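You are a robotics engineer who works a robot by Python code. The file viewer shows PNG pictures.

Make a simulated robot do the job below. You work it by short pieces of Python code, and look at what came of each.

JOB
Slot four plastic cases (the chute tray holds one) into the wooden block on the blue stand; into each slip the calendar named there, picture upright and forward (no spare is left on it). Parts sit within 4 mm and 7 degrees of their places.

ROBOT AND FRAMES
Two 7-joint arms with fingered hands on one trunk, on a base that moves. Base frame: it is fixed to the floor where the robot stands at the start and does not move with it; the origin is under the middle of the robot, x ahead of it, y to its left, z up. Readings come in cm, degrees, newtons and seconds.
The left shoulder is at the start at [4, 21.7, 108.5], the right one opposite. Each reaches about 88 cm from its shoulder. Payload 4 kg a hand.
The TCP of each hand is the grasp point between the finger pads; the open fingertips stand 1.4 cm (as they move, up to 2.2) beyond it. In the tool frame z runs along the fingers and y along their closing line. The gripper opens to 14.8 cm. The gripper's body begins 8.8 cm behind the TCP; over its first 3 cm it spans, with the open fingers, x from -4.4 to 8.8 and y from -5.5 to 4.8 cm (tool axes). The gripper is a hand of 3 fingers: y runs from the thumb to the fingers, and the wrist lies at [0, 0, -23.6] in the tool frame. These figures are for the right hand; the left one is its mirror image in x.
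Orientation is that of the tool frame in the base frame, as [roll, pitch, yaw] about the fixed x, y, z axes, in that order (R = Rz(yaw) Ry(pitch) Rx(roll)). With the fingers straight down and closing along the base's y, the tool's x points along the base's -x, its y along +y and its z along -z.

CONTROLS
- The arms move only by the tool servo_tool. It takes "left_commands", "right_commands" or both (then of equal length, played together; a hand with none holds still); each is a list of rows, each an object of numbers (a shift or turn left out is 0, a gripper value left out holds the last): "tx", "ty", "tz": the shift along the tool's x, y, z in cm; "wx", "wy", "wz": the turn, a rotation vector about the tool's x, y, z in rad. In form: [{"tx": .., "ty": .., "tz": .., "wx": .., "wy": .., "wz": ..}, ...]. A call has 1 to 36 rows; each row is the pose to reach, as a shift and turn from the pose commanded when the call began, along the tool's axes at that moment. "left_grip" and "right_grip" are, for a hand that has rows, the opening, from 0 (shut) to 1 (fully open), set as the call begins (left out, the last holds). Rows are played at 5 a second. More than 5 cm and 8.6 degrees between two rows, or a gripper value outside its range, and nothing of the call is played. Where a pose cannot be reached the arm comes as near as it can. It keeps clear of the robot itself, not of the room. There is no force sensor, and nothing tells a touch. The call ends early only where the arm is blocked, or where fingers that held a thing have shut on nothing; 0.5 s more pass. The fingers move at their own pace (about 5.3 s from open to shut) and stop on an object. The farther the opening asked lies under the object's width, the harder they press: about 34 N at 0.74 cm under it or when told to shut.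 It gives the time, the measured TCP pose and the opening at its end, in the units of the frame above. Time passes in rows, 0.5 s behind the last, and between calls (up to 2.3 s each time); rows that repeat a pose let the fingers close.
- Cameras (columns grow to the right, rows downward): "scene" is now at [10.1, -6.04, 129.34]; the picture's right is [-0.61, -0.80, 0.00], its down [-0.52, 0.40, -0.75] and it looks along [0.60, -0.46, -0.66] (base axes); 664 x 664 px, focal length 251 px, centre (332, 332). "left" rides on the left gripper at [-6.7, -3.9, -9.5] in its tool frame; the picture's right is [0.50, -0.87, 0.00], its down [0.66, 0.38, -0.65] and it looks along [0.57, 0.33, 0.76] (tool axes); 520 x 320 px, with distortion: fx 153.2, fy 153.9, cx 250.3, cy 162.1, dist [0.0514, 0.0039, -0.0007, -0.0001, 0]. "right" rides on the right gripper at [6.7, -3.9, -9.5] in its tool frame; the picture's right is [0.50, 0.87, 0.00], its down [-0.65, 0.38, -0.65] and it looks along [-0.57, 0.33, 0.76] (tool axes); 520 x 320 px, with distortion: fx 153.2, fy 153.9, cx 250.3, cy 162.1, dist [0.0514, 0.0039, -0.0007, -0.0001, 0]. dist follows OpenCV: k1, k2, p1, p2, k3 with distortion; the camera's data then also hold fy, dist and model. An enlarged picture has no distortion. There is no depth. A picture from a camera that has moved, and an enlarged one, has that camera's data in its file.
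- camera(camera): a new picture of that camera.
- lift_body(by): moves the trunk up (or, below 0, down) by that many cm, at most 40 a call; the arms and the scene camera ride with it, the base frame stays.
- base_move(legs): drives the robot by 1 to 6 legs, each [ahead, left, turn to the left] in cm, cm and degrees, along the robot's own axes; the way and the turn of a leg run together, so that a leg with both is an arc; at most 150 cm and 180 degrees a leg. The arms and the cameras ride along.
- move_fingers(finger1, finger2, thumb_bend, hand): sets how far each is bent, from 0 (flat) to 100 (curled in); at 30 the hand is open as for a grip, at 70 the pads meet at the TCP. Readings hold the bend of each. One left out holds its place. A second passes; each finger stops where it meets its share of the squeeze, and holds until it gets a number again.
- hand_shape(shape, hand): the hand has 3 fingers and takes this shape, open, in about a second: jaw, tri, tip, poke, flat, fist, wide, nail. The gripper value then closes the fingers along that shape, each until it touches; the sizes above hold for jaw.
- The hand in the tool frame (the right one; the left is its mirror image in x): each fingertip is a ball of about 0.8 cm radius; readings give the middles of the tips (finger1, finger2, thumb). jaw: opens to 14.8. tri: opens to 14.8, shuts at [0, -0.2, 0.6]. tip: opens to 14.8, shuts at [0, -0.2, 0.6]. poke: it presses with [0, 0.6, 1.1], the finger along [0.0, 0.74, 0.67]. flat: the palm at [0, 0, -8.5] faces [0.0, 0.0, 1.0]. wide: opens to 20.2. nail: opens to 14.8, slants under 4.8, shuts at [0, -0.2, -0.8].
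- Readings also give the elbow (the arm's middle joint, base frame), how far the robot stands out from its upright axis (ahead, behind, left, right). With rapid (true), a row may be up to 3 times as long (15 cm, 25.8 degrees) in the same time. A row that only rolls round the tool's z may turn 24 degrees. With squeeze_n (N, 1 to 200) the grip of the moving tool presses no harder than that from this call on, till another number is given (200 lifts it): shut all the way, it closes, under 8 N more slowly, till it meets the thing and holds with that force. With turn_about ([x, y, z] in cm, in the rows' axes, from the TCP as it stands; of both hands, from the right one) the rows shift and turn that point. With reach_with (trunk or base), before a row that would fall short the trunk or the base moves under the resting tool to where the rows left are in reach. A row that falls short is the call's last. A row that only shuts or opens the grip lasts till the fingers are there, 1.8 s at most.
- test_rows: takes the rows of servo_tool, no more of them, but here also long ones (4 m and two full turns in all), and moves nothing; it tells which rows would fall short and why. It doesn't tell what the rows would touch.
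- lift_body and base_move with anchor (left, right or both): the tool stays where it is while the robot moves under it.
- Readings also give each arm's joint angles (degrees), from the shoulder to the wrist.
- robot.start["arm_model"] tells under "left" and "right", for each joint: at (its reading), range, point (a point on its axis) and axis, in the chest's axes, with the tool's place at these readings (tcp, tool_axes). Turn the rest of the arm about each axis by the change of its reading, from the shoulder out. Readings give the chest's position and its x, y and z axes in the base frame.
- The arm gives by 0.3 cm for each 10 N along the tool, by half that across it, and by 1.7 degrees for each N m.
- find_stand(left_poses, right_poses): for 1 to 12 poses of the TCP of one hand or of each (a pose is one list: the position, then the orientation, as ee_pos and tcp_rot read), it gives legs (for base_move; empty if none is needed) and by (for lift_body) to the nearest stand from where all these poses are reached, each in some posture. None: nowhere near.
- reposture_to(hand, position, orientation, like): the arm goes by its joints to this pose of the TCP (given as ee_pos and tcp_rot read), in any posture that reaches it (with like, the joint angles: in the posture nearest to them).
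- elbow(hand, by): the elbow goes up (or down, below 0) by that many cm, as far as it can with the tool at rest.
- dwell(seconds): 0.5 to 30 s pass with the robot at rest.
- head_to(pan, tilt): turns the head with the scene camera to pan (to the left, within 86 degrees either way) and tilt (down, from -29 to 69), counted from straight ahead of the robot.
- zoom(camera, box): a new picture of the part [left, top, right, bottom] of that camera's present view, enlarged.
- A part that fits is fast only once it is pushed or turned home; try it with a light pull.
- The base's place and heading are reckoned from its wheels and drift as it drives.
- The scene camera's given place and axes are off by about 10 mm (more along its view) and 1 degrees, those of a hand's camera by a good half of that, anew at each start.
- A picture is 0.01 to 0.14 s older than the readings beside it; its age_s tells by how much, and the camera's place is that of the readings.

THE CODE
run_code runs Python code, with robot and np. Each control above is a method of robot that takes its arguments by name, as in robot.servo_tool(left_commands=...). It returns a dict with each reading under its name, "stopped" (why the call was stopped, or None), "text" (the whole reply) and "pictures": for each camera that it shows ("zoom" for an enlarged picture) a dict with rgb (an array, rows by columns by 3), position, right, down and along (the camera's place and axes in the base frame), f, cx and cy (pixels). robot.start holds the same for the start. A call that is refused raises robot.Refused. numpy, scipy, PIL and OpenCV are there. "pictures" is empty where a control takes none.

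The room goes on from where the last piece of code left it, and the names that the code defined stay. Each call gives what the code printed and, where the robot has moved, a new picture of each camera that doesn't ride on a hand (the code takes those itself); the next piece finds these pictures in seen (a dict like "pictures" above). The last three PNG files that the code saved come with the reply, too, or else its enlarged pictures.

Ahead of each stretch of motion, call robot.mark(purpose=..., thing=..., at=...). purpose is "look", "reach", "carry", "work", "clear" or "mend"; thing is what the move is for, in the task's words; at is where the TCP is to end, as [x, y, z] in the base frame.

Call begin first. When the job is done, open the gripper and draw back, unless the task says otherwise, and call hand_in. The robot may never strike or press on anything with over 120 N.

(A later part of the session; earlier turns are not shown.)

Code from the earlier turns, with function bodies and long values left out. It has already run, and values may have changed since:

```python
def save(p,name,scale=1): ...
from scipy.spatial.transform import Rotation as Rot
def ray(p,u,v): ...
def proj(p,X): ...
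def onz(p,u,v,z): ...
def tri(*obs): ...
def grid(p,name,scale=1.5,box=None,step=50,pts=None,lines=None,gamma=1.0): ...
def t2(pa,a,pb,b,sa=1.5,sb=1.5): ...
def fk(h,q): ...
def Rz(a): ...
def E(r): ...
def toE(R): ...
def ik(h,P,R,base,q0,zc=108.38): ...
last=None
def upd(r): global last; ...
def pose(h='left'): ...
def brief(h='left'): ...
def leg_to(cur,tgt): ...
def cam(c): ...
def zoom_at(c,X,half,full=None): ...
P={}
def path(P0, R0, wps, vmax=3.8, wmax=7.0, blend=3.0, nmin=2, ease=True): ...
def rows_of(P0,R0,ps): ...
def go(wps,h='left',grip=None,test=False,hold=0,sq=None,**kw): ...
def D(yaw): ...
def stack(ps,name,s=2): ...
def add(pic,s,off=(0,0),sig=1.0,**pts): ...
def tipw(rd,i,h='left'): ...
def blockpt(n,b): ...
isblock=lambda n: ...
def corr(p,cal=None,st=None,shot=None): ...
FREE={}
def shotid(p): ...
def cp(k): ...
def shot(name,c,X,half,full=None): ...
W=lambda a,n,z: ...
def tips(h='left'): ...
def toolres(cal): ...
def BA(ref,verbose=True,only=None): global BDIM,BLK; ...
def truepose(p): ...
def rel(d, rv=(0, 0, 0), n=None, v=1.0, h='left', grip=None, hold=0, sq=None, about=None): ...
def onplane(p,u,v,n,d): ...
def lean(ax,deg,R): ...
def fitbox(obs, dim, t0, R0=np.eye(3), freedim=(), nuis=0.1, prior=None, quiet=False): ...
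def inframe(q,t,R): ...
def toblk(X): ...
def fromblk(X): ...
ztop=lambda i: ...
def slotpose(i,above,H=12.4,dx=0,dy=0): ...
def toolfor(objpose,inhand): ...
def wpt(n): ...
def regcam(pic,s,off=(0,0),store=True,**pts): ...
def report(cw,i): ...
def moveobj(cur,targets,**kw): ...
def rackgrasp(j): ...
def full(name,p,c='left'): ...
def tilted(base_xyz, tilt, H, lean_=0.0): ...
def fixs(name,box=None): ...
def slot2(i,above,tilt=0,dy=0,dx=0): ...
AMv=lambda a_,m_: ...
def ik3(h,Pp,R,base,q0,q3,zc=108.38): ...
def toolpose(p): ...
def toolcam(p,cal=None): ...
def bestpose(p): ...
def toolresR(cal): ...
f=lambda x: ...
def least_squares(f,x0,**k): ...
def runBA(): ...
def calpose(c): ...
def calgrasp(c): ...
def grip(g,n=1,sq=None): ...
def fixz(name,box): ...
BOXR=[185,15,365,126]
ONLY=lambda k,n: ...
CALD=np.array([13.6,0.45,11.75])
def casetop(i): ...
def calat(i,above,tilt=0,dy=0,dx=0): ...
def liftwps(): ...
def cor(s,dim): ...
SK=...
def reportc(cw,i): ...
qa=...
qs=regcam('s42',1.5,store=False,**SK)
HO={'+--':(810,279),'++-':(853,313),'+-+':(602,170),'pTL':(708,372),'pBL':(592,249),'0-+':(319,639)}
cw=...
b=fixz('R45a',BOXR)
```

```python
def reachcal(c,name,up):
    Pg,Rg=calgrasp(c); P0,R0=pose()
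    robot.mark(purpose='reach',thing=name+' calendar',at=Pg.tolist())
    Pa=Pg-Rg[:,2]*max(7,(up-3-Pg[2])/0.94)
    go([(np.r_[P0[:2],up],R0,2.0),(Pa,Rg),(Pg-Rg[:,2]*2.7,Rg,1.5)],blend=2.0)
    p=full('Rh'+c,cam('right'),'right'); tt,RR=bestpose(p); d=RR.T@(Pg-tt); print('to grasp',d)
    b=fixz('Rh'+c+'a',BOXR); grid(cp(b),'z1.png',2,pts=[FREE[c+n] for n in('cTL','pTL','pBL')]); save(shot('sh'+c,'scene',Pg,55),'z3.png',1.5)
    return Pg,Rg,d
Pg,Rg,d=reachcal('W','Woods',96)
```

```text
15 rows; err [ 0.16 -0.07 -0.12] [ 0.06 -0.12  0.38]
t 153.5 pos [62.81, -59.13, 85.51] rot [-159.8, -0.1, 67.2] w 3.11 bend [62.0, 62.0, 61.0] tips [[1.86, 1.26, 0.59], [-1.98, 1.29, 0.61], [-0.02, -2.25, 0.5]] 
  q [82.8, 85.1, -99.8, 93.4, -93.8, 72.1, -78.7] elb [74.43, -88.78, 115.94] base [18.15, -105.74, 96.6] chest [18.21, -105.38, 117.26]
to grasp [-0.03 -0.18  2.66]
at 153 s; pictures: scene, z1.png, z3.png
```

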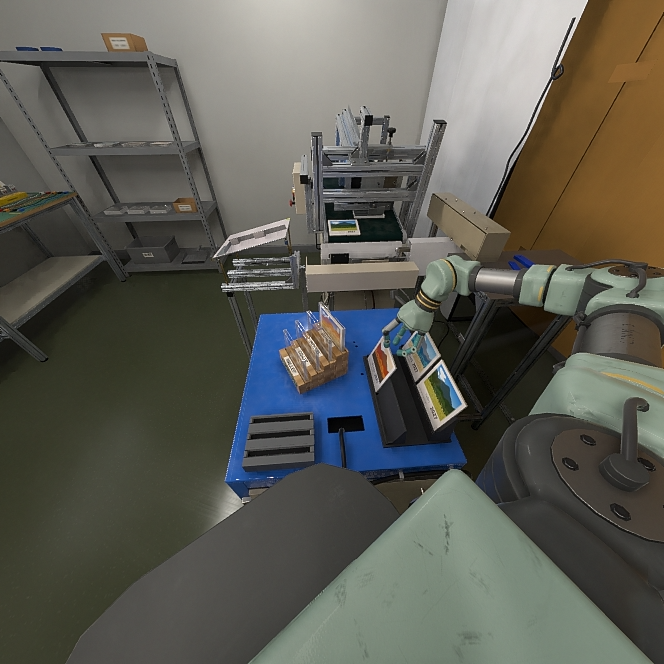

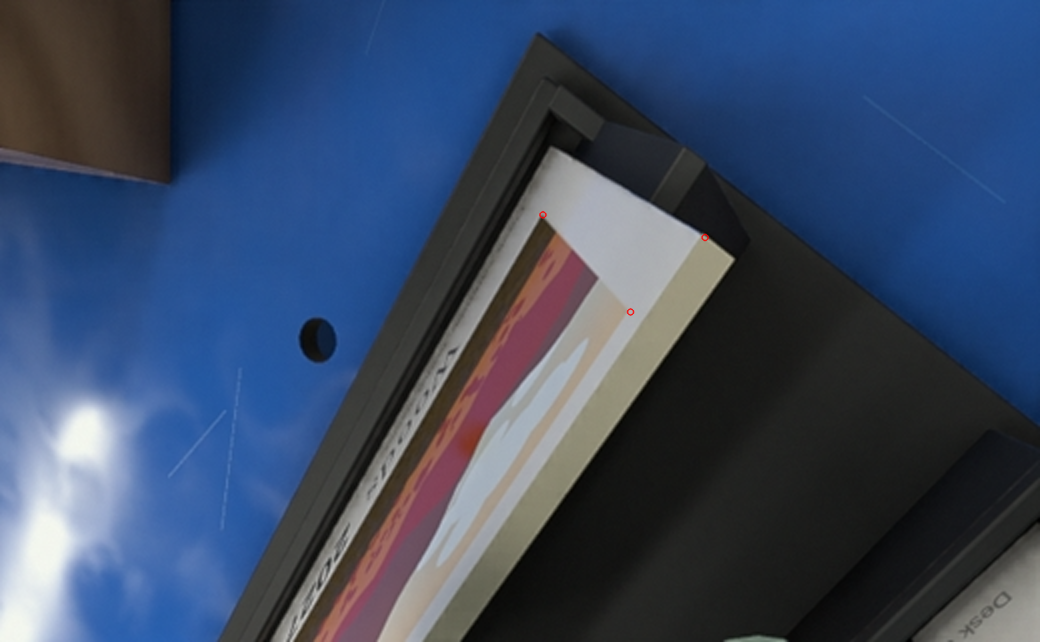

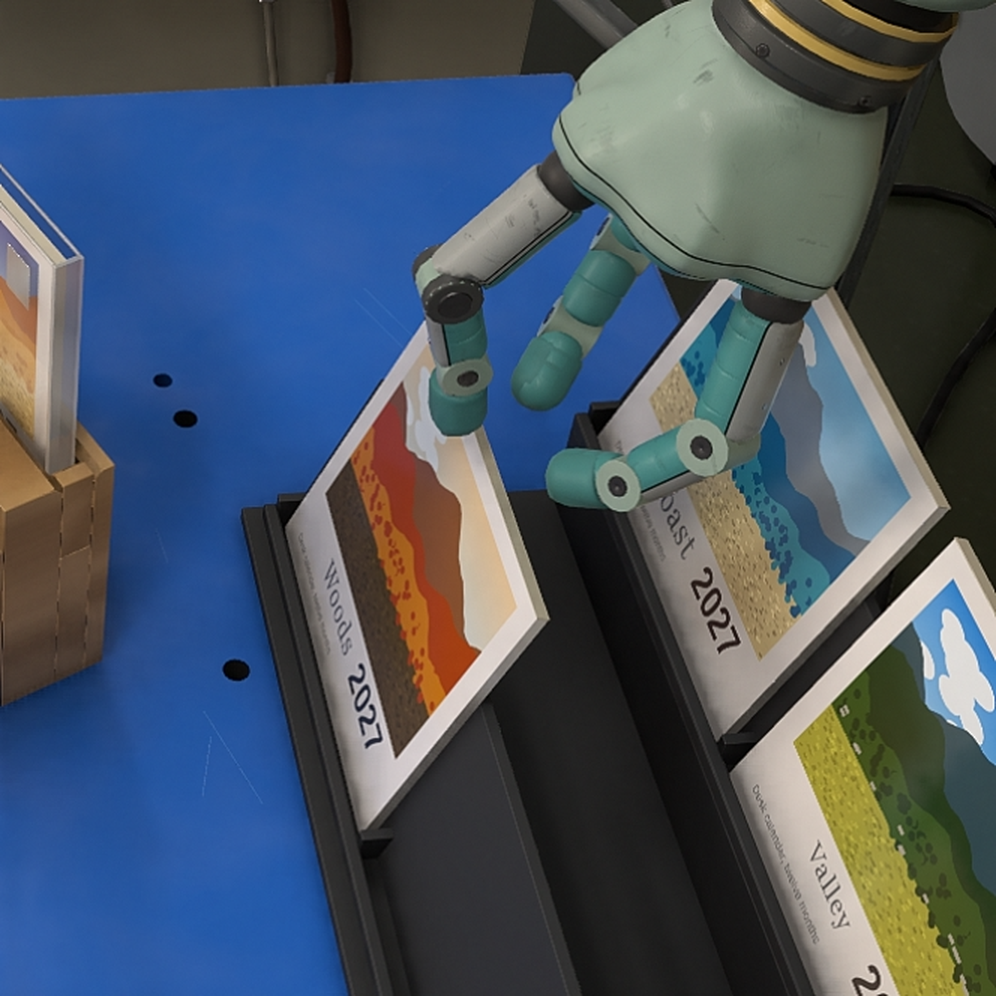

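```python
def takecal(c,name,i,Pg,Rg,d,zhigh,via=None):
    P0,R0=pose(); go([(P0+R0@d,Rg,0.9)]); grip(0.0)
    b=fixz('Rg'+c,BOXR); save(b,'z2.png',2)
    assert last['right_fingertips'][2][1]<-0.9 or last['right_grip_width']>0.12
    ih=(np.array([0.0,-0.22,5.3]),Rot.from_euler('x',-1.5,degrees=True).as_matrix())
    Pt,Rt=toolfor(calat(i,1.3,-3,-0.12),ih)
    robot.mark(purpose='carry',thing=name+' calendar',at=Pt.tolist())
    w=liftwps(); w+=[(np.r_[w[-1][0][:2] if via is None else via,zhigh],w[-1][1] if via is None else Rt),(np.r_[Pt[:2],zhigh],Rt),(Pt+[0,0,1.2],Rt),(Pt,Rt,1.0)]
    go(w,blend=1.6)
    full('Rc'+c,cam('right'),'right'); b=fixz('Rc'+c+'a',BOXR); stack([P['Rc'+c],b],'z1.png'); save(fixs('sc'+c),'z3.png',1.5)
SBOX=[268,272,378,382]
takecal('W','Woods',2,Pg,Rg,d,105.5)
```

```text
4 rows; err [-0.08  0.08  0.13] [-0.04 -0.08 -0.12]
t 154.8 pos [61.72, -58.65, 83.21] rot [-159.8, 0.0, 66.7] w 3.11 bend [62.0, 62.0, 61.0] tips [[1.86, 1.26, 0.59], [-1.98, 1.29, 0.61], [-0.02, -2.25, 0.5]] 
  q [79.7, 83.2, -100.6, 93.0, -92.5, 66.8, -76.0] elb [73.94, -88.07, 115.27] base [18.15, -105.74, 96.6] chest [18.21, -105.38, 117.26]
t 156.6 pos [61.73, -58.63, 83.18] rot [-159.8, 0.0, 66.7] w 0.36 bend [70.0, 71.0, 68.0] tips [[0.6, 0.41, 0.5], [-0.63, 0.45, 0.51], [-0.03, -1.08, 0.61]] 
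  q [79.7, 83.2, -100.6, 93.0, -92.5, 66.8, -76.1] elb [73.94, -88.07, 115.27] base [18.15, -105.74, 96.6] chest [18.21, -105.37, 117.26]
19 rows; err [0.03 0.03 0.13] [-0.1  -0.1  -0.28]
t 161.1 pos [45.99, -43.78, 101.78] rot [-178.6, 3.1, 91.2] w 0.38 bend [70.0, 71.0, 68.0] tips [[0.6, 0.41, 0.5], [-0.51, 0.43, 0.54], [-0.03, -1.08, 0.61]] 
  q [105.1, 42.3, -103.5, 66.6, -113.6, 114.2, -98.8] elb [57.98, -68.82, 124.3] base [18.15, -105.74, 96.6] chest [18.14, -105.32, 117.32]
at 161 s; pictures: scene, z2.png, z1.png, z3.png
```

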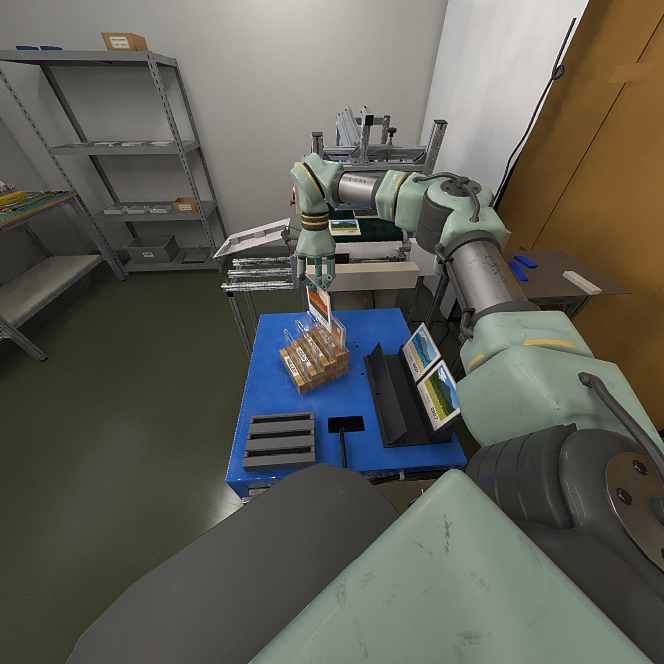

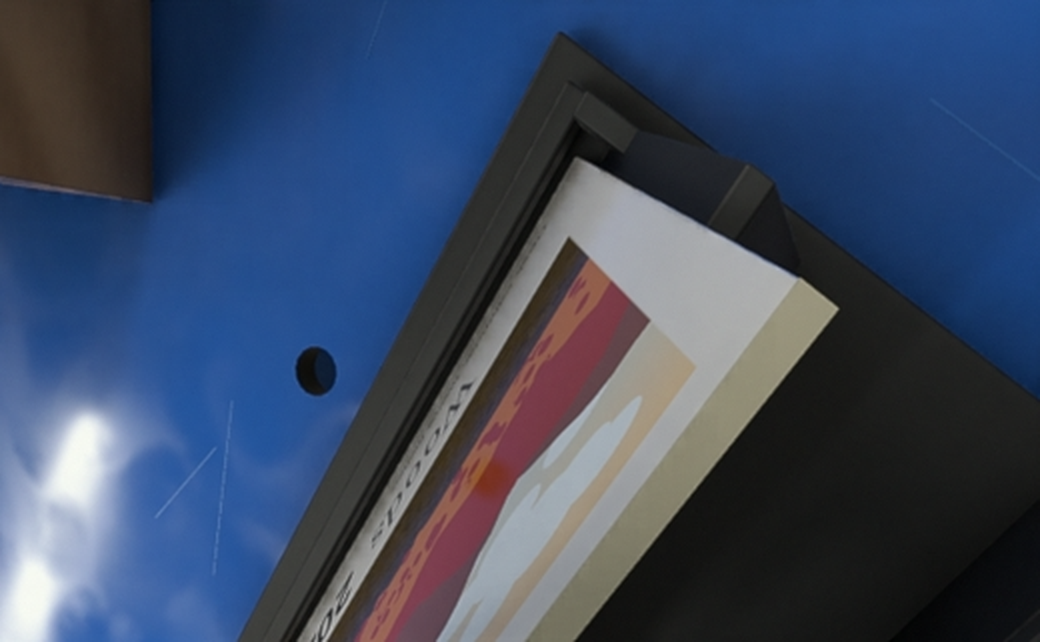

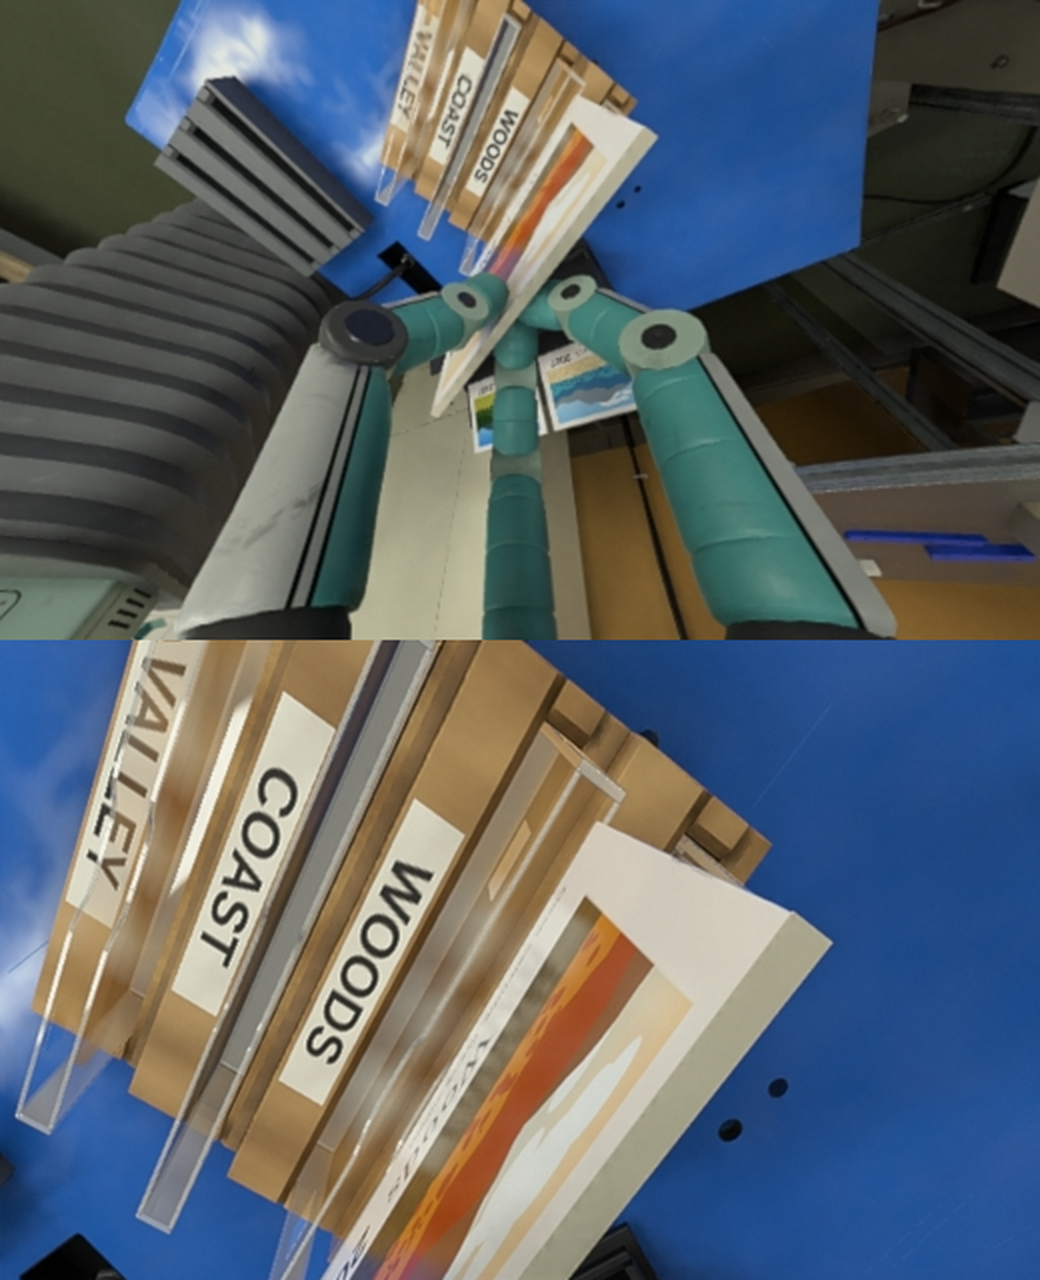

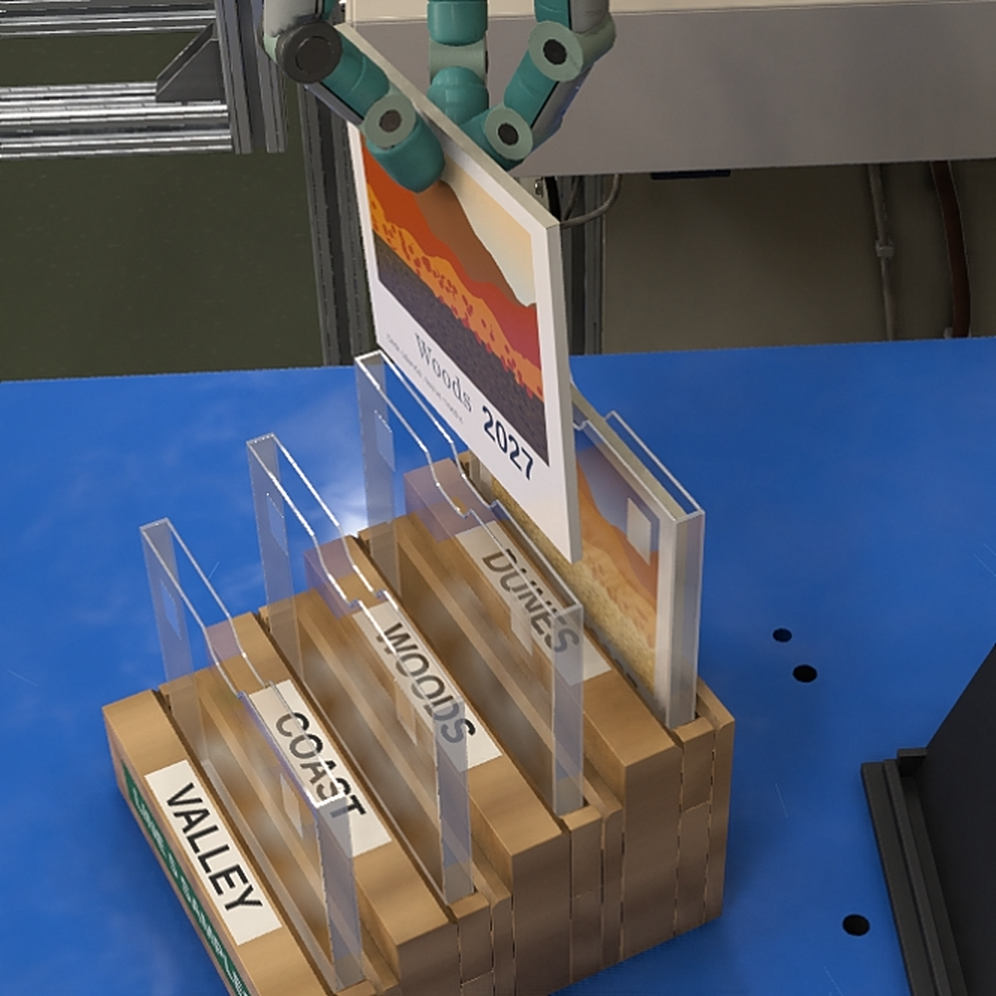

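```python
qa=regcam('RcWa',2,(0,640),l3FL=(416,799),l3BL=(464,835),l3FR=(278,1080),l3BR=(322,1106),l2FL=(284,691),l2BL=(336,729),l2FR=(171,989),t3FR=(227,1176),t2FR=(127,1091),t4BL=(771,844),k3FL=(583,759),k3BL=(627,795),k2FR=(135,1214),k2BR=(169,1235),k1FR=(15,1115),k1BR=(51,1136),hole1=(778,1088),hole2=(730,1130))
SK=dict(k1FL=(140,527),k1BL=(167,518),k2FL=(246,442),k2BL=(273,433),k3FL=(353,358),k1FR=(314,806),k1BR=(345,794),k2FR=(431,709),k2BR=(462,698),k3FR=(551,612),k3BR=(581,602),hole1=(782,635),hole2=(805,673),hole3=(855,925),t1FL=(101,707),t4FR=(626,765),t4BR=(734,718))
qs=regcam('scW',1.5,**SK)
HO={'+--':(791,910),'++-':(833,943),'+-+':(596,821),'pTL':(693,1004),'pBL':(585,895),'0-+':(323,1279)}
cw=fitbox([(qa,2,(0,640),False,HO),(cp('RcW'),2,(0,0),False,{'---':(430,413),'-+-':(438,418)}),
 (qs,1.5,(0,0),False,{'---':(548,226),'-+-':(561,223),'--+':(571,563),'-++':(584,558),'+-+':(378,344),'pTR':(529,232),'pBR':(548,467),'pBL':(379,281)})],CALD,*calat(2,1.2,-3))
reportc(cw,2)
assert np.linalg.norm(cw[0]-calat(2,1.2,-3)[0])<0.8
robot.mark(purpose='work',thing='Woods calendar into its case',at=[46,-44.4,90.2])
r=moveobj(cw,[calat(2,0.75,-3,-0.12)+(0.3,),calat(2,-0.05,-3,-0.12)+(0.2,)],blend=0.1)
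full('R47',cam('right'),'right'); b=fixz('R47a',BOXR); save(b,'z1.png',2); save(fixs('s47'),'z3.png',1.5)
```

```text
RcWa shift [ 0.01  0.08  0.1  -0.06 -0.09  0.07] rms 0.57
scW shift [ 0.04 -0.26 -0.1   0.03 -0.08  0.  ] rms 0.35
t [ 45.87 -44.1   96.29] rv [-0.92 -1.4   0.03] dim [13.6   0.45 11.75] sd [0.01 0.01 0.01 0.07 0.08 0.07] nuis [] rms 0.82 [((1, '-+-'), -1.8), ((2, '---'), -1.6)]
+0+ [0.35 6.55 0.76]
-0+ [ 0.46 -7.01  1.7 ]
+0- [ 0.07  7.36 12.48]
-0- [ 0.18 -6.2  13.42]
7 rows; err [ 0.15 -0.11 -0.03] [-0.06  0.22  0.16]
t 163.6 pos [46.01, -43.97, 100.48] rot [-177.0, 2.2, 91.4] w 0.38 bend [71.0, 71.0, 68.0] tips [[0.6, 0.41, 0.5], [-0.51, 0.43, 0.54], [-0.03, -1.08, 0.61]] 
  q [103.3, 43.8, -101.8, 68.7, -113.0, 111.5, -96.8] elb [58.7, -68.95, 123.23] base [18.15, -105.74, 96.6] chest [18.13, -105.35, 117.32]
at 164 s; pictures: scene, z1.png, z3.png
```

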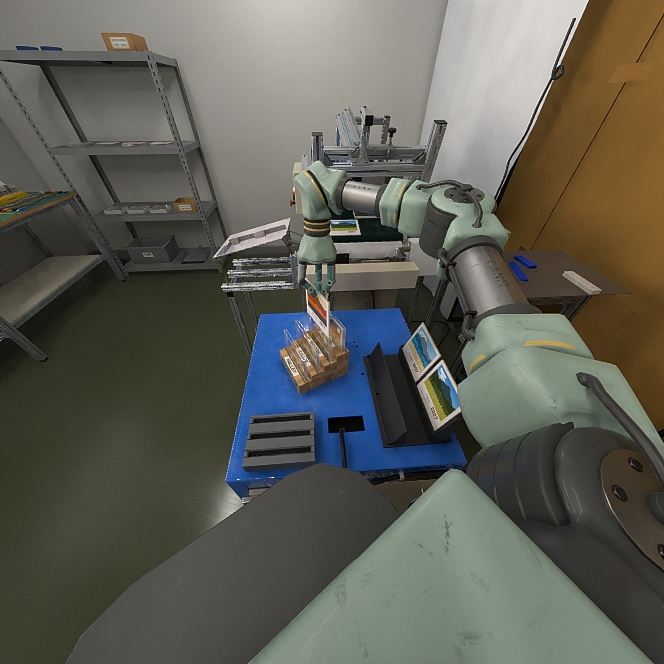

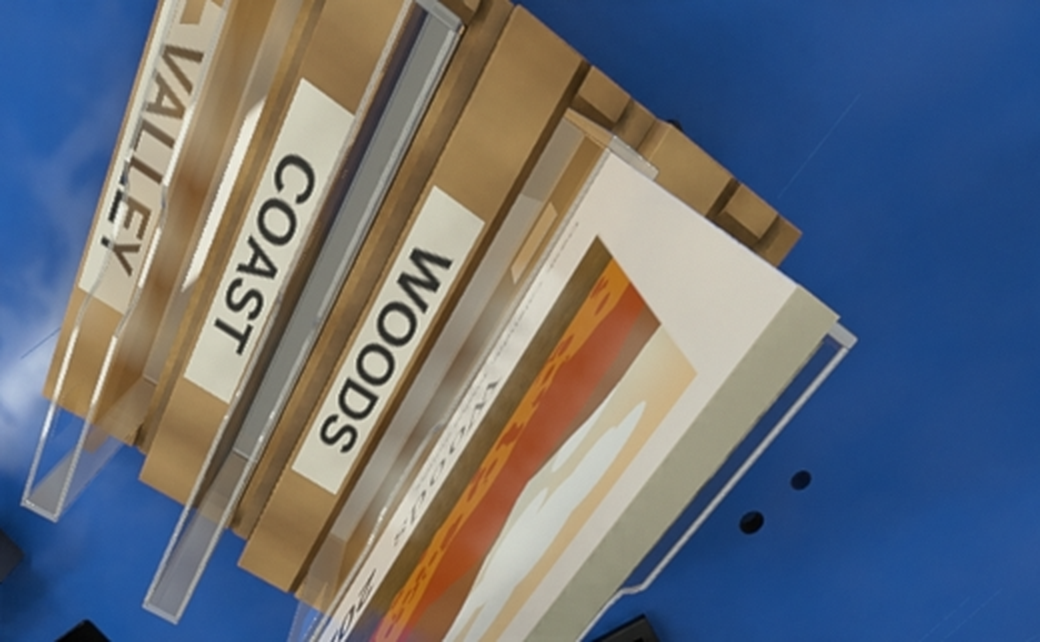

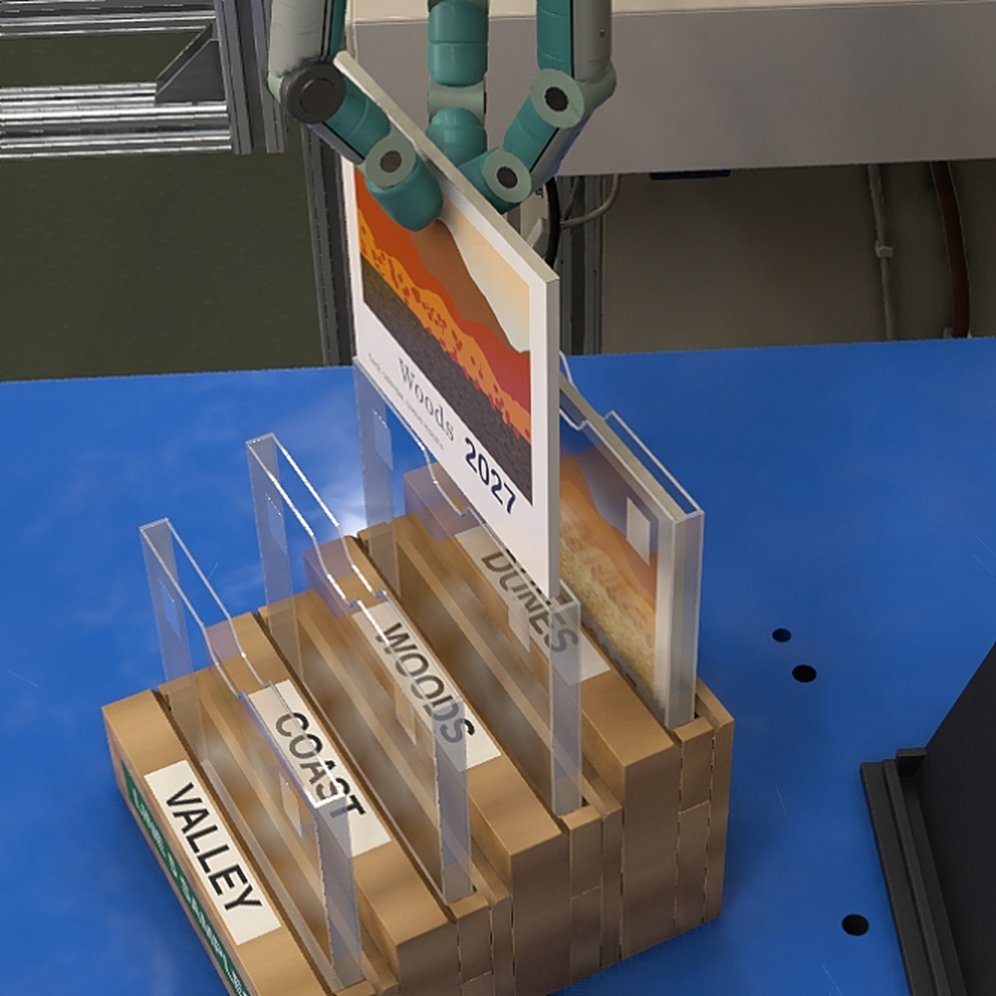

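```python
qa=regcam('R47a',2,(0,0),l3FL=(435,184),l3BL=(485,222),l3FR=(290,468),l3BR=(334,495),l2FL=(302,77),l2BL=(355,115),l2FR=(184,376),t3FR=(237,565),t2FR=(138,479),t4BL=(802,233),k3FL=(612,134),k3BL=(658,171),k2FR=(141,605),k2BR=(177,626),k1FR=(20,502),k1BR=(56,523),hole1=(801,480),hole2=(751,523))
qs=regcam('s47',1.5,store=False,**SK)
HO={'+--':(797,285),'++-':(839,318),'+-+':(608,151),'pTL':(697,374),'pBL':(598,234),'0-+':(318,639)}
cw=fitbox([(qa,2,(0,0),False,HO),
 (qs,1.5,(0,0),False,{'---':(547,282),'-+-':(560,278),'--+':(548,599),'-++':(561,595),'+--':(332,56),'pTR':(527,285),'pBR':(531,507),'pBL':(364,300)})],CALD,*calat(2,0,-3))
reportc(cw,2)
```

```text
R47a shift [ 0.07 -0.07  0.06  0.21  0.11  0.05] rms 0.65
s47 shift [ 0.04 -0.23 -0.12  0.02 -0.08  0.01] rms 0.34
t [ 45.48 -44.09  95.17] rv [ 2.68  0.54 -0.15] dim [13.6   0.45 11.75] sd [0.01 0.01 0.01 0.07 0.08 0.07] nuis [] rms 0.76 [((1, '+--'), 1.8), ((1, 'pTR'), 1.6)]
+0+ [-0.22  6.97  0.06]
-0+ [-0.13 -6.63  0.13]
+0- [-0.13  7.03 11.81]
-0- [-0.03 -6.57 11.88]
at 164 s; pictures: none, as the robot has not moved
```

```python
robot.mark(purpose='mend',thing='Woods calendar into its case',at=[46,-44,101])
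r=moveobj(cw,[(cw[0]+[0,0,0.5],cw[1],0.25),calat(2,0.7,-3,-0.12)+(0.3,)],blend=0.15)
full('R48',cam('right'),'right'); b=fixz('R48a',BOXR); save(b,'z1.png',2); save(fixs('s48'),'z3.png',1.5)
```

```text
7 rows; err [-0.08 -0.04  0.01] [ 0.09 -0.02  0.08]
t 165.4 pos [46.01, -43.77, 101.08] rot [-177.5, 4.8, 91.6] w 0.38 bend [71.0, 71.0, 68.0] tips [[0.6, 0.41, 0.5], [-0.51, 0.43, 0.54], [-0.03, -1.08, 0.61]] 
  q [104.1, 41.4, -103.8, 63.8, -112.4, 114.7, -101.0] elb [57.47, -68.25, 123.87] base [18.15, -105.74, 96.6] chest [18.13, -105.31, 117.32]
at 165 s; pictures: scene, z1.png, z3.png
```

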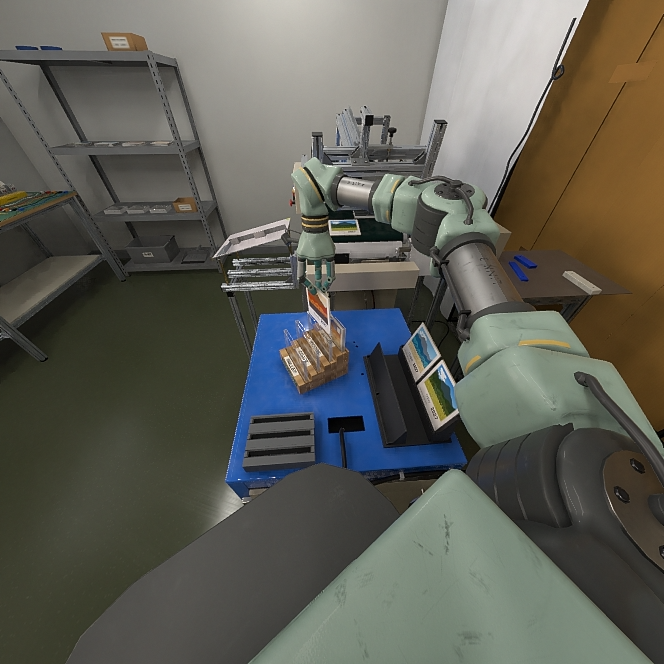

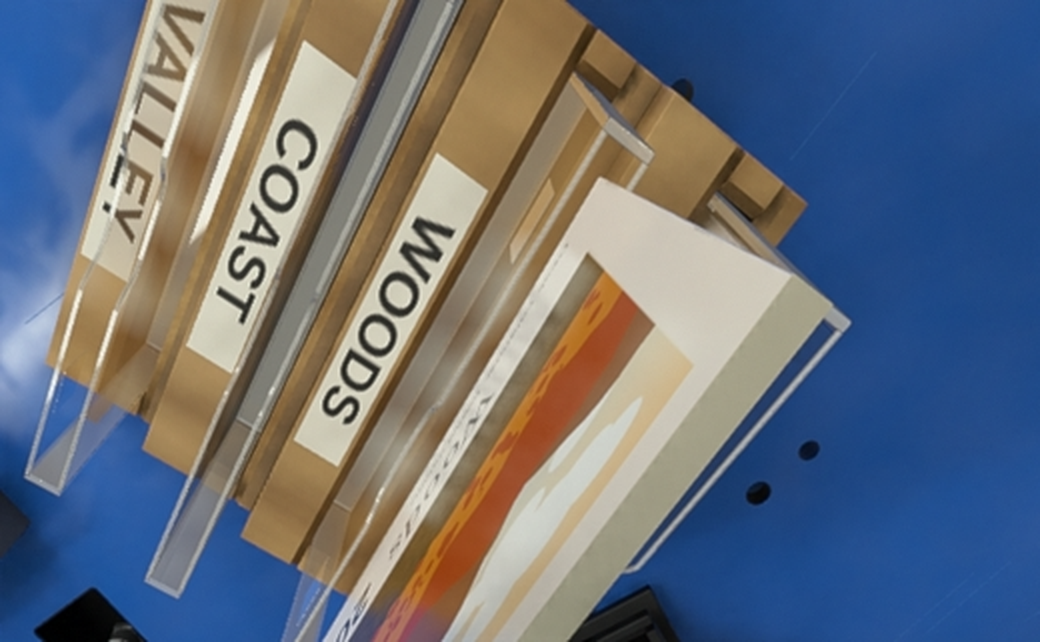

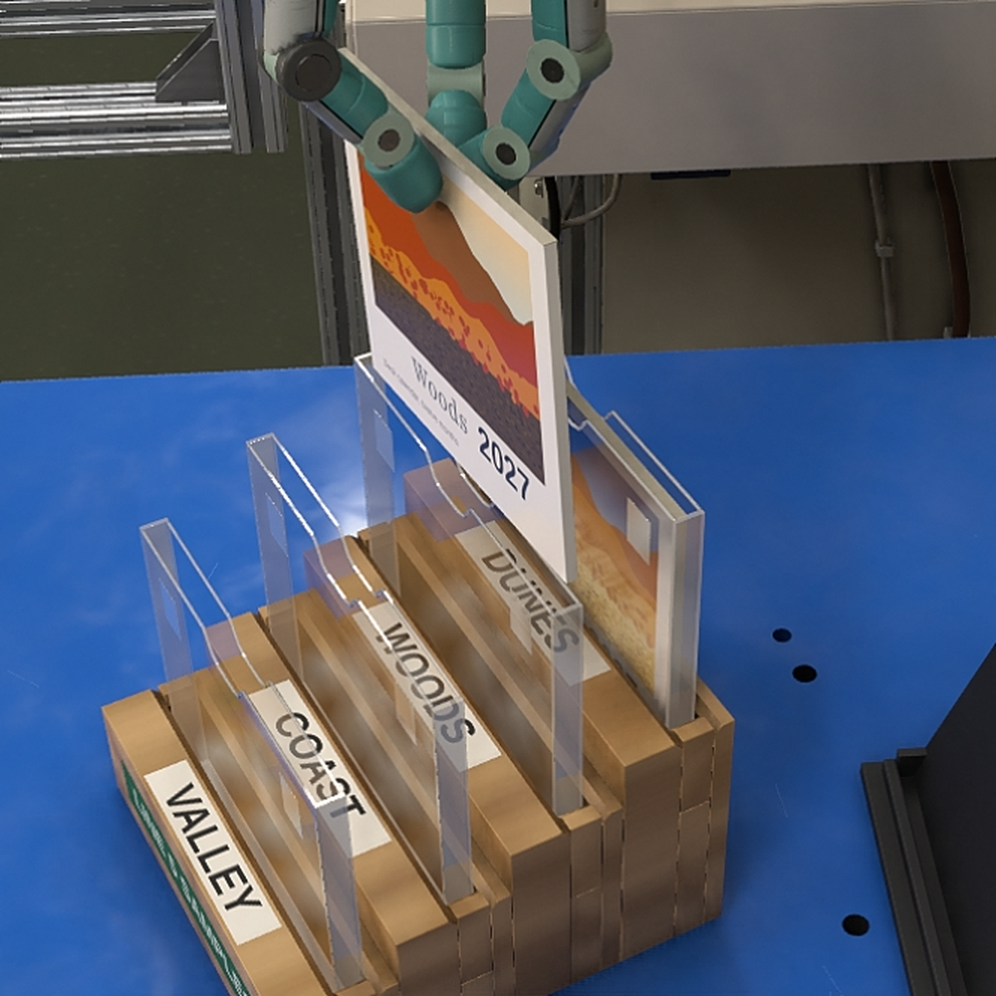

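```python
upd(robot.dwell(seconds=1.0))
b=fixz('R49a',BOXR); save(b,'z1.png',2); save(fixs('s49'),'z3.png',1.5)
save(P['R48a'],'z2.png',2)
brief()
d=np.abs(P['R49a']['rgb'].astype(float)-P['R48a']['rgb'].astype(float)).mean(); print(d, P['R49a']['rgb'].shape)
```

```text
t 166.4 pos [46.0, -43.78, 101.09] rot [-177.5, 4.8, 91.6] w 0.38 bend [71.0, 71.0, 68.0] tips [[0.6, 0.41, 0.5], [-0.51, 0.43, 0.54], [-0.03, -1.08, 0.61]] 
  q [104.1, 41.4, -103.8, 63.9, -112.4, 114.7, -101.0] elb [57.47, -68.25, 123.87] base [18.15, -105.74, 96.6] chest [18.14, -105.32, 117.32]
4.185571930665389 (321, 520, 3)
at 166 s; pictures: scene, z1.png, z3.png, z2.png
```

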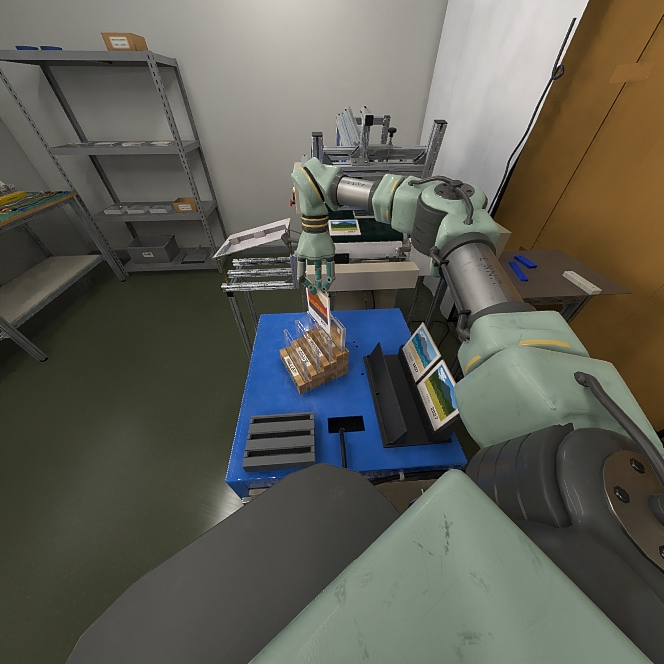

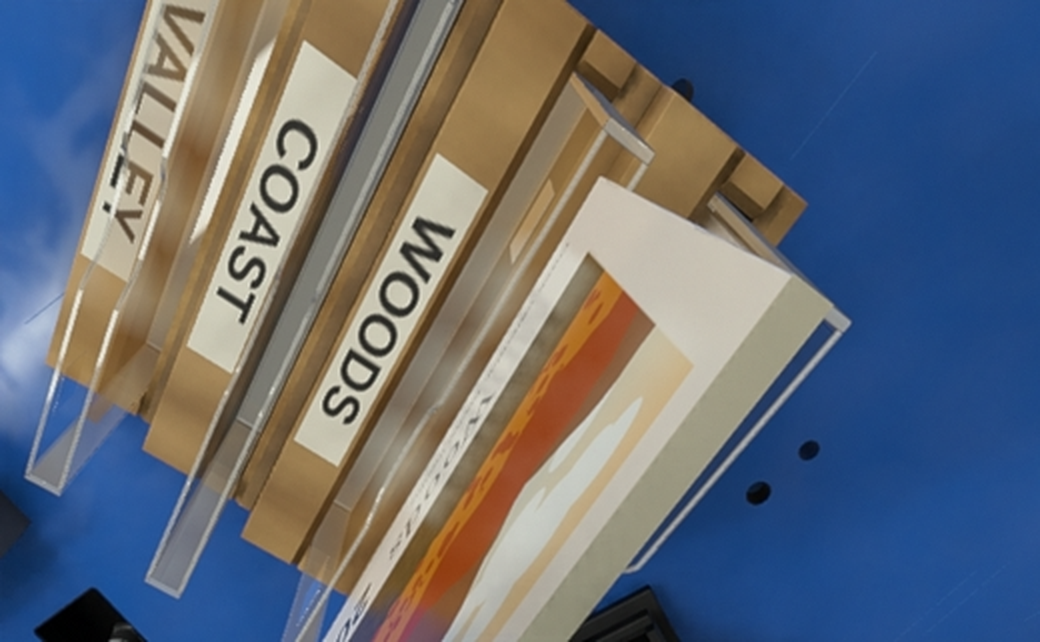

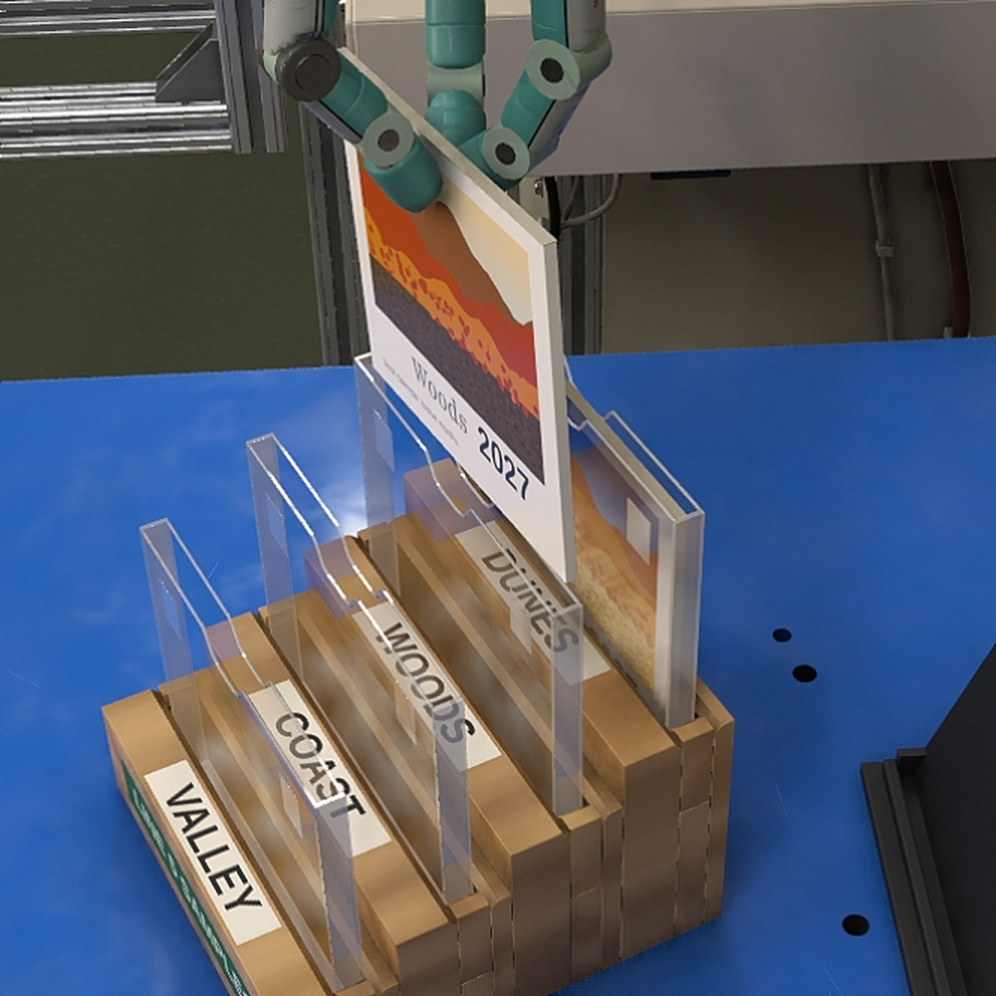

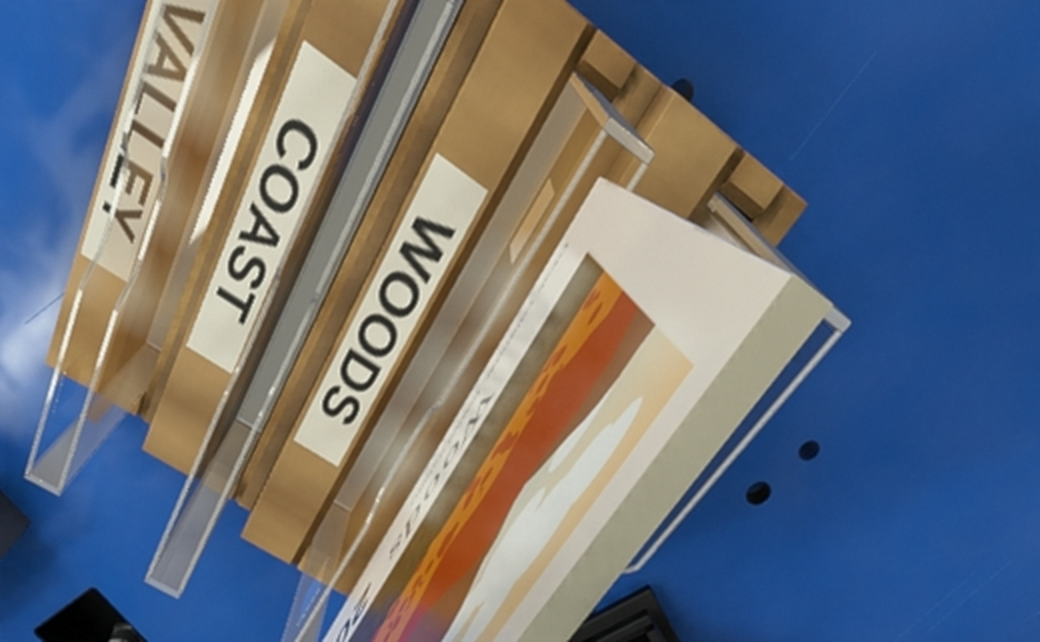

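```python
print(HO)
qa=regcam('R49a',2,store=False,l3FL=(438,152), l3BL=(488,189), l3FR=(293,440), l3BR=(337,467), l2FL=(304,41), l2BL=(357,79), l2FR=(187,346), t3FR=(241,537), t2FR=(142,448), t4BL=(807,204), k3FL=(610,118), k3BL=(655,155), k2FR=(144,580), k2BR=(179,600), k1FR=(23,476), k1BR=(59,497), hole1=(809,450), hole2=(758,493))
qs=regcam('s49',1.5,store=False,**SK)
HO={'+--':(793,274), '++-':(835,307), '+-+':(599,176), 'pTL':(694,366), 'pBL':(588,251), '0-+':(323,639)}
SO={'---':(544,245), '-+-':(557,241), '--+':(566,584), '-++':(578,579), '+-+':(373,367), 'pTR':(525,250), 'pBR':(543,486), 'pBL':(375,305)}
cw=fitbox([(qa,2,(0,0),False,HO),(qs,1.5,(0,0),False,SO)],CALD,*calat(2,0.7,-3))
reportc(cw,2)
```

```text
{'+--': (797, 285), '++-': (839, 318), '+-+': (608, 151), 'pTL': (697, 374), 'pBL': (598, 234), '0-+': (318, 639)}
R49a shift [ 0.06 -0.02  0.11 -0.   -0.04  0.  ] rms 0.55
s49 shift [ 0.03 -0.25 -0.1   0.03 -0.08  0.01] rms 0.35
t [ 45.7  -44.14  95.55] rv [-1.91 -0.46  0.03] dim [13.6   0.45 11.75] sd [0.01 0.01 0.01 0.07 0.08 0.07] nuis [] rms 0.65 []
+0+ [ 0.07  6.41 -0.08]
-0+ [ 0.2  -7.14  1.09]
+0- [-0.02  7.42 11.63]
-0- [ 0.11 -6.13 12.79]
at 166 s; pictures: none, as the robot has not moved
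```

```python
i=2
robot.mark(purpose='work',thing='Woods calendar into its case',at=(casetop(i) if False else np.array([46.0,-43.8,90.1])).tolist())
moveobj(cw,[calat(i,0.42,-4.6,-0.25)+(0.2,),calat(i,-0.05,-3.2,-0.12)+(0.2,)],blend=0.1)
b=fixz('R50a',BOXR); save(b,'z1.png',2); save(fixs('s50'),'z3.png',1.5); brief()
```

```text
6 rows; err [ 0.18 -0.03 -0.06] [ 0.07  0.09 -0.1 ]
t 167.9 pos [46.13, -43.91, 100.5] rot [-177.0, 3.0, 91.5] w 0.38 bend [71.0, 71.0, 68.0] tips [[0.6, 0.41, 0.5], [-0.51, 0.43, 0.54], [-0.03, -1.08, 0.61]] 
  q [103.3, 43.2, -102.3, 67.2, -112.6, 112.2, -98.1] elb [58.62, -68.88, 123.33] base [18.15, -105.74, 96.6] chest [18.15, -105.32, 117.32]
t 167.9 pos [46.13, -43.91, 100.5] rot [-177.0, 3.0, 91.5] w 0.38 bend [71.0, 71.0, 68.0] tips [[0.6, 0.41, 0.5], [-0.51, 0.43, 0.54], [-0.03, -1.08, 0.61]] 
  q [103.3, 43.2, -102.3, 67.2, -112.6, 112.2, -98.1] elb [58.62, -68.88, 123.33] base [18.15, -105.74, 96.6] chest [18.15, -105.32, 117.32]
at 168 s; pictures: scene, z1.png, z3.png
```

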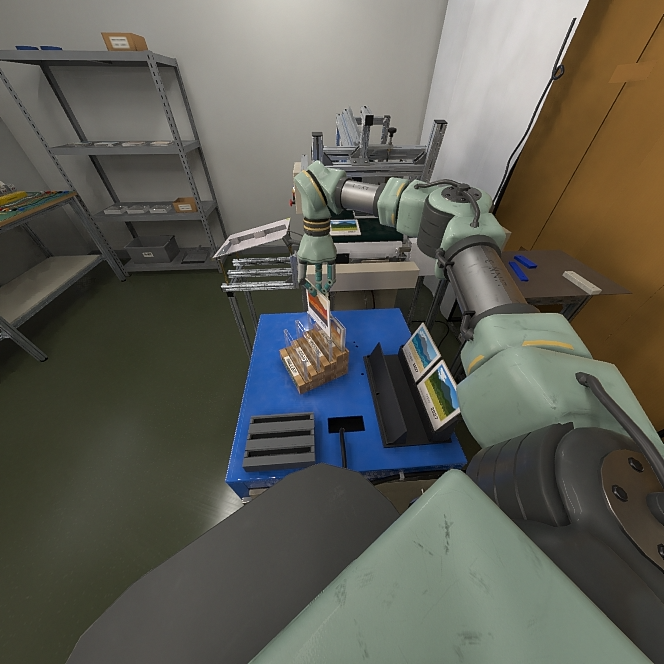

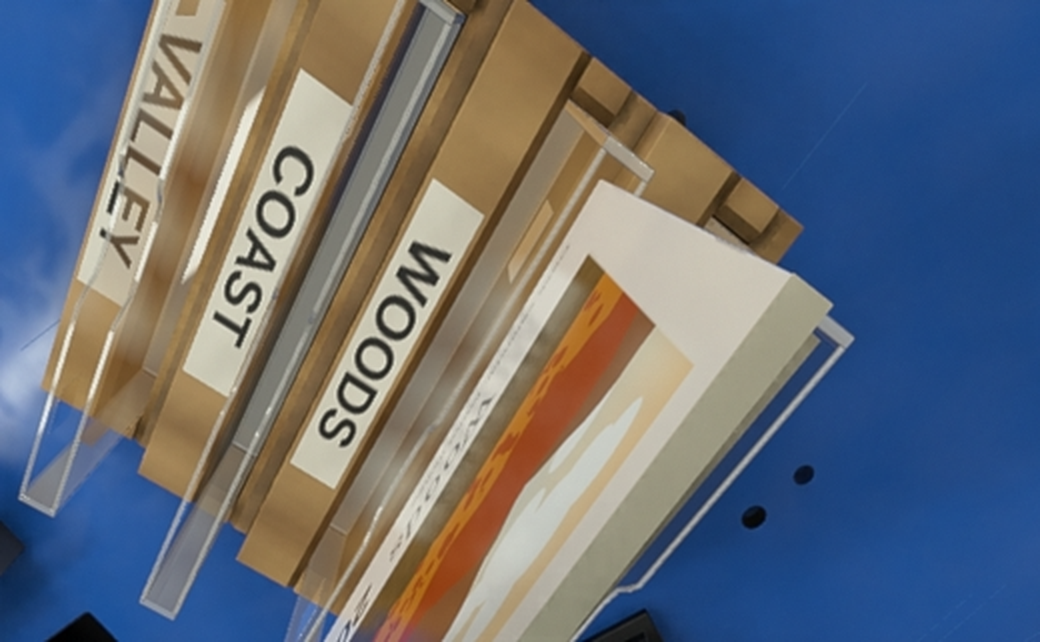

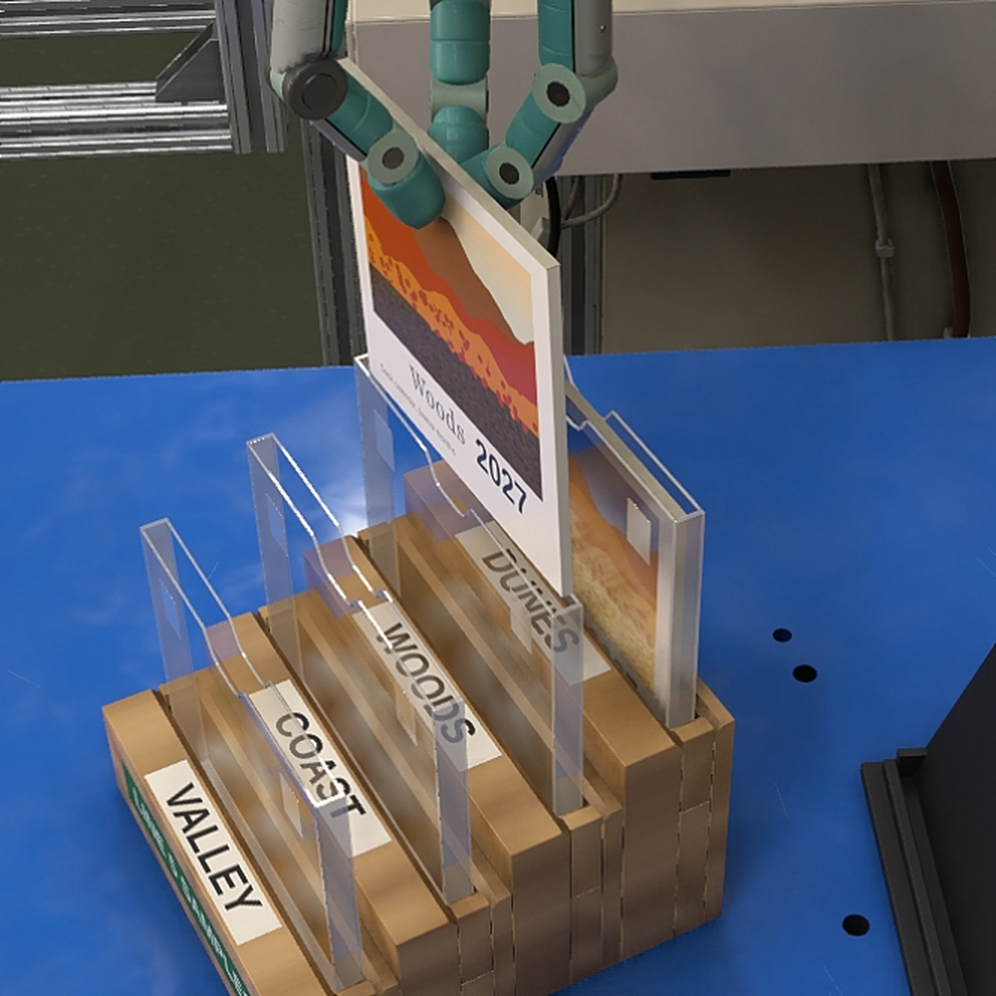

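```python
qa=regcam('R50a',2,store=False,l3FL=(434,179), l3BL=(484,215), l3FR=(288,462), l3BR=(332,489), l2FL=(302,68), l2BL=(353,106), l2FR=(183,369), t3FR=(237,557), t2FR=(138,470), t4BL=(803,229), k3BL=(655,173), k2FR=(139,601), k2BR=(175,620), k1FR=(18,497), k1BR=(54,518), hole1=(804,475), hole2=(754,517))
qs=regcam('s50',1.5,store=False,**SK)
HO={'+--':(793,274), '++-':(835,306), '+-+':(599,179), 'pTL':(694,366), 'pBL':(588,253), '0-+':(328,639)}
SO={'---':(547,267), '-+-':(560,263), '--+':(562,600), '-++':(573,595), '+-+':(371,374), 'pTR':(528,270), 'pBR':(541,503), 'pBL':(373,311)}
cw=fitbox([(qa,2,(0,0),False,HO),(qs,1.5,(0,0),False,SO)],CALD,*calat(2,0,-3))
reportc(cw,2)
```

```text
R50a shift [-0.1   0.07  0.22 -0.08 -0.01  0.06] rms 0.65
s50 shift [ 0.02 -0.25 -0.1   0.03 -0.09  0.01] rms 0.34
t [ 45.68 -44.13  95.05] rv [-0.53  0.02 -0.04] dim [13.6   0.45 11.75] sd [0.01 0.01 0.01 0.07 0.08 0.07] nuis [] rms 1.02 [((0, '0-+'), 1.8), ((1, '--+'), -1.8), ((1, '-++'), -1.9), ((1, 'pTR'), 1.5), ((1, 'pTR'), 1.8)]
+0+ [ 0.01  6.57 -0.43]
-0+ [ 0.13 -7.    0.41]
+0- [ 0.01  7.29 11.3 ]
-0- [ 0.13 -6.28 12.14]
at 168 s; pictures: none, as the robot has not moved
```

```python
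moveobj(cw,[calat(i,-0.08,-3.2,0.08,-0.03)+(0.15,),calat(i,-0.9,-2.6,0.08,-0.03)+(0.25,),calat(i,-2.4,0,0)+(0.5,),calat(i,-5,0,0)+(0.8,)],blend=0.1)
b=fixz('R51a',BOXR); save(b,'z1.png',2); save(fixs('s51'),'z3.png',1.5)
```

```text
12 rows; err [-0.22  0.03 -0.03] [-0.13  0.03  0.17]
t 170.8 pos [45.85, -44.36, 95.49] rot [-177.0, -0.4, 91.7] w 0.38 bend [71.0, 71.0, 68.0] tips [[0.6, 0.41, 0.5], [-0.51, 0.43, 0.54], [-0.03, -1.08, 0.61]] 
  q [97.2, 47.0, -99.2, 75.1, -114.1, 102.8, -89.3] elb [60.69, -69.9, 120.23] base [18.15, -105.74, 96.6] chest [18.15, -105.32, 117.32]
at 171 s; pictures: scene, z1.png, z3.png
```

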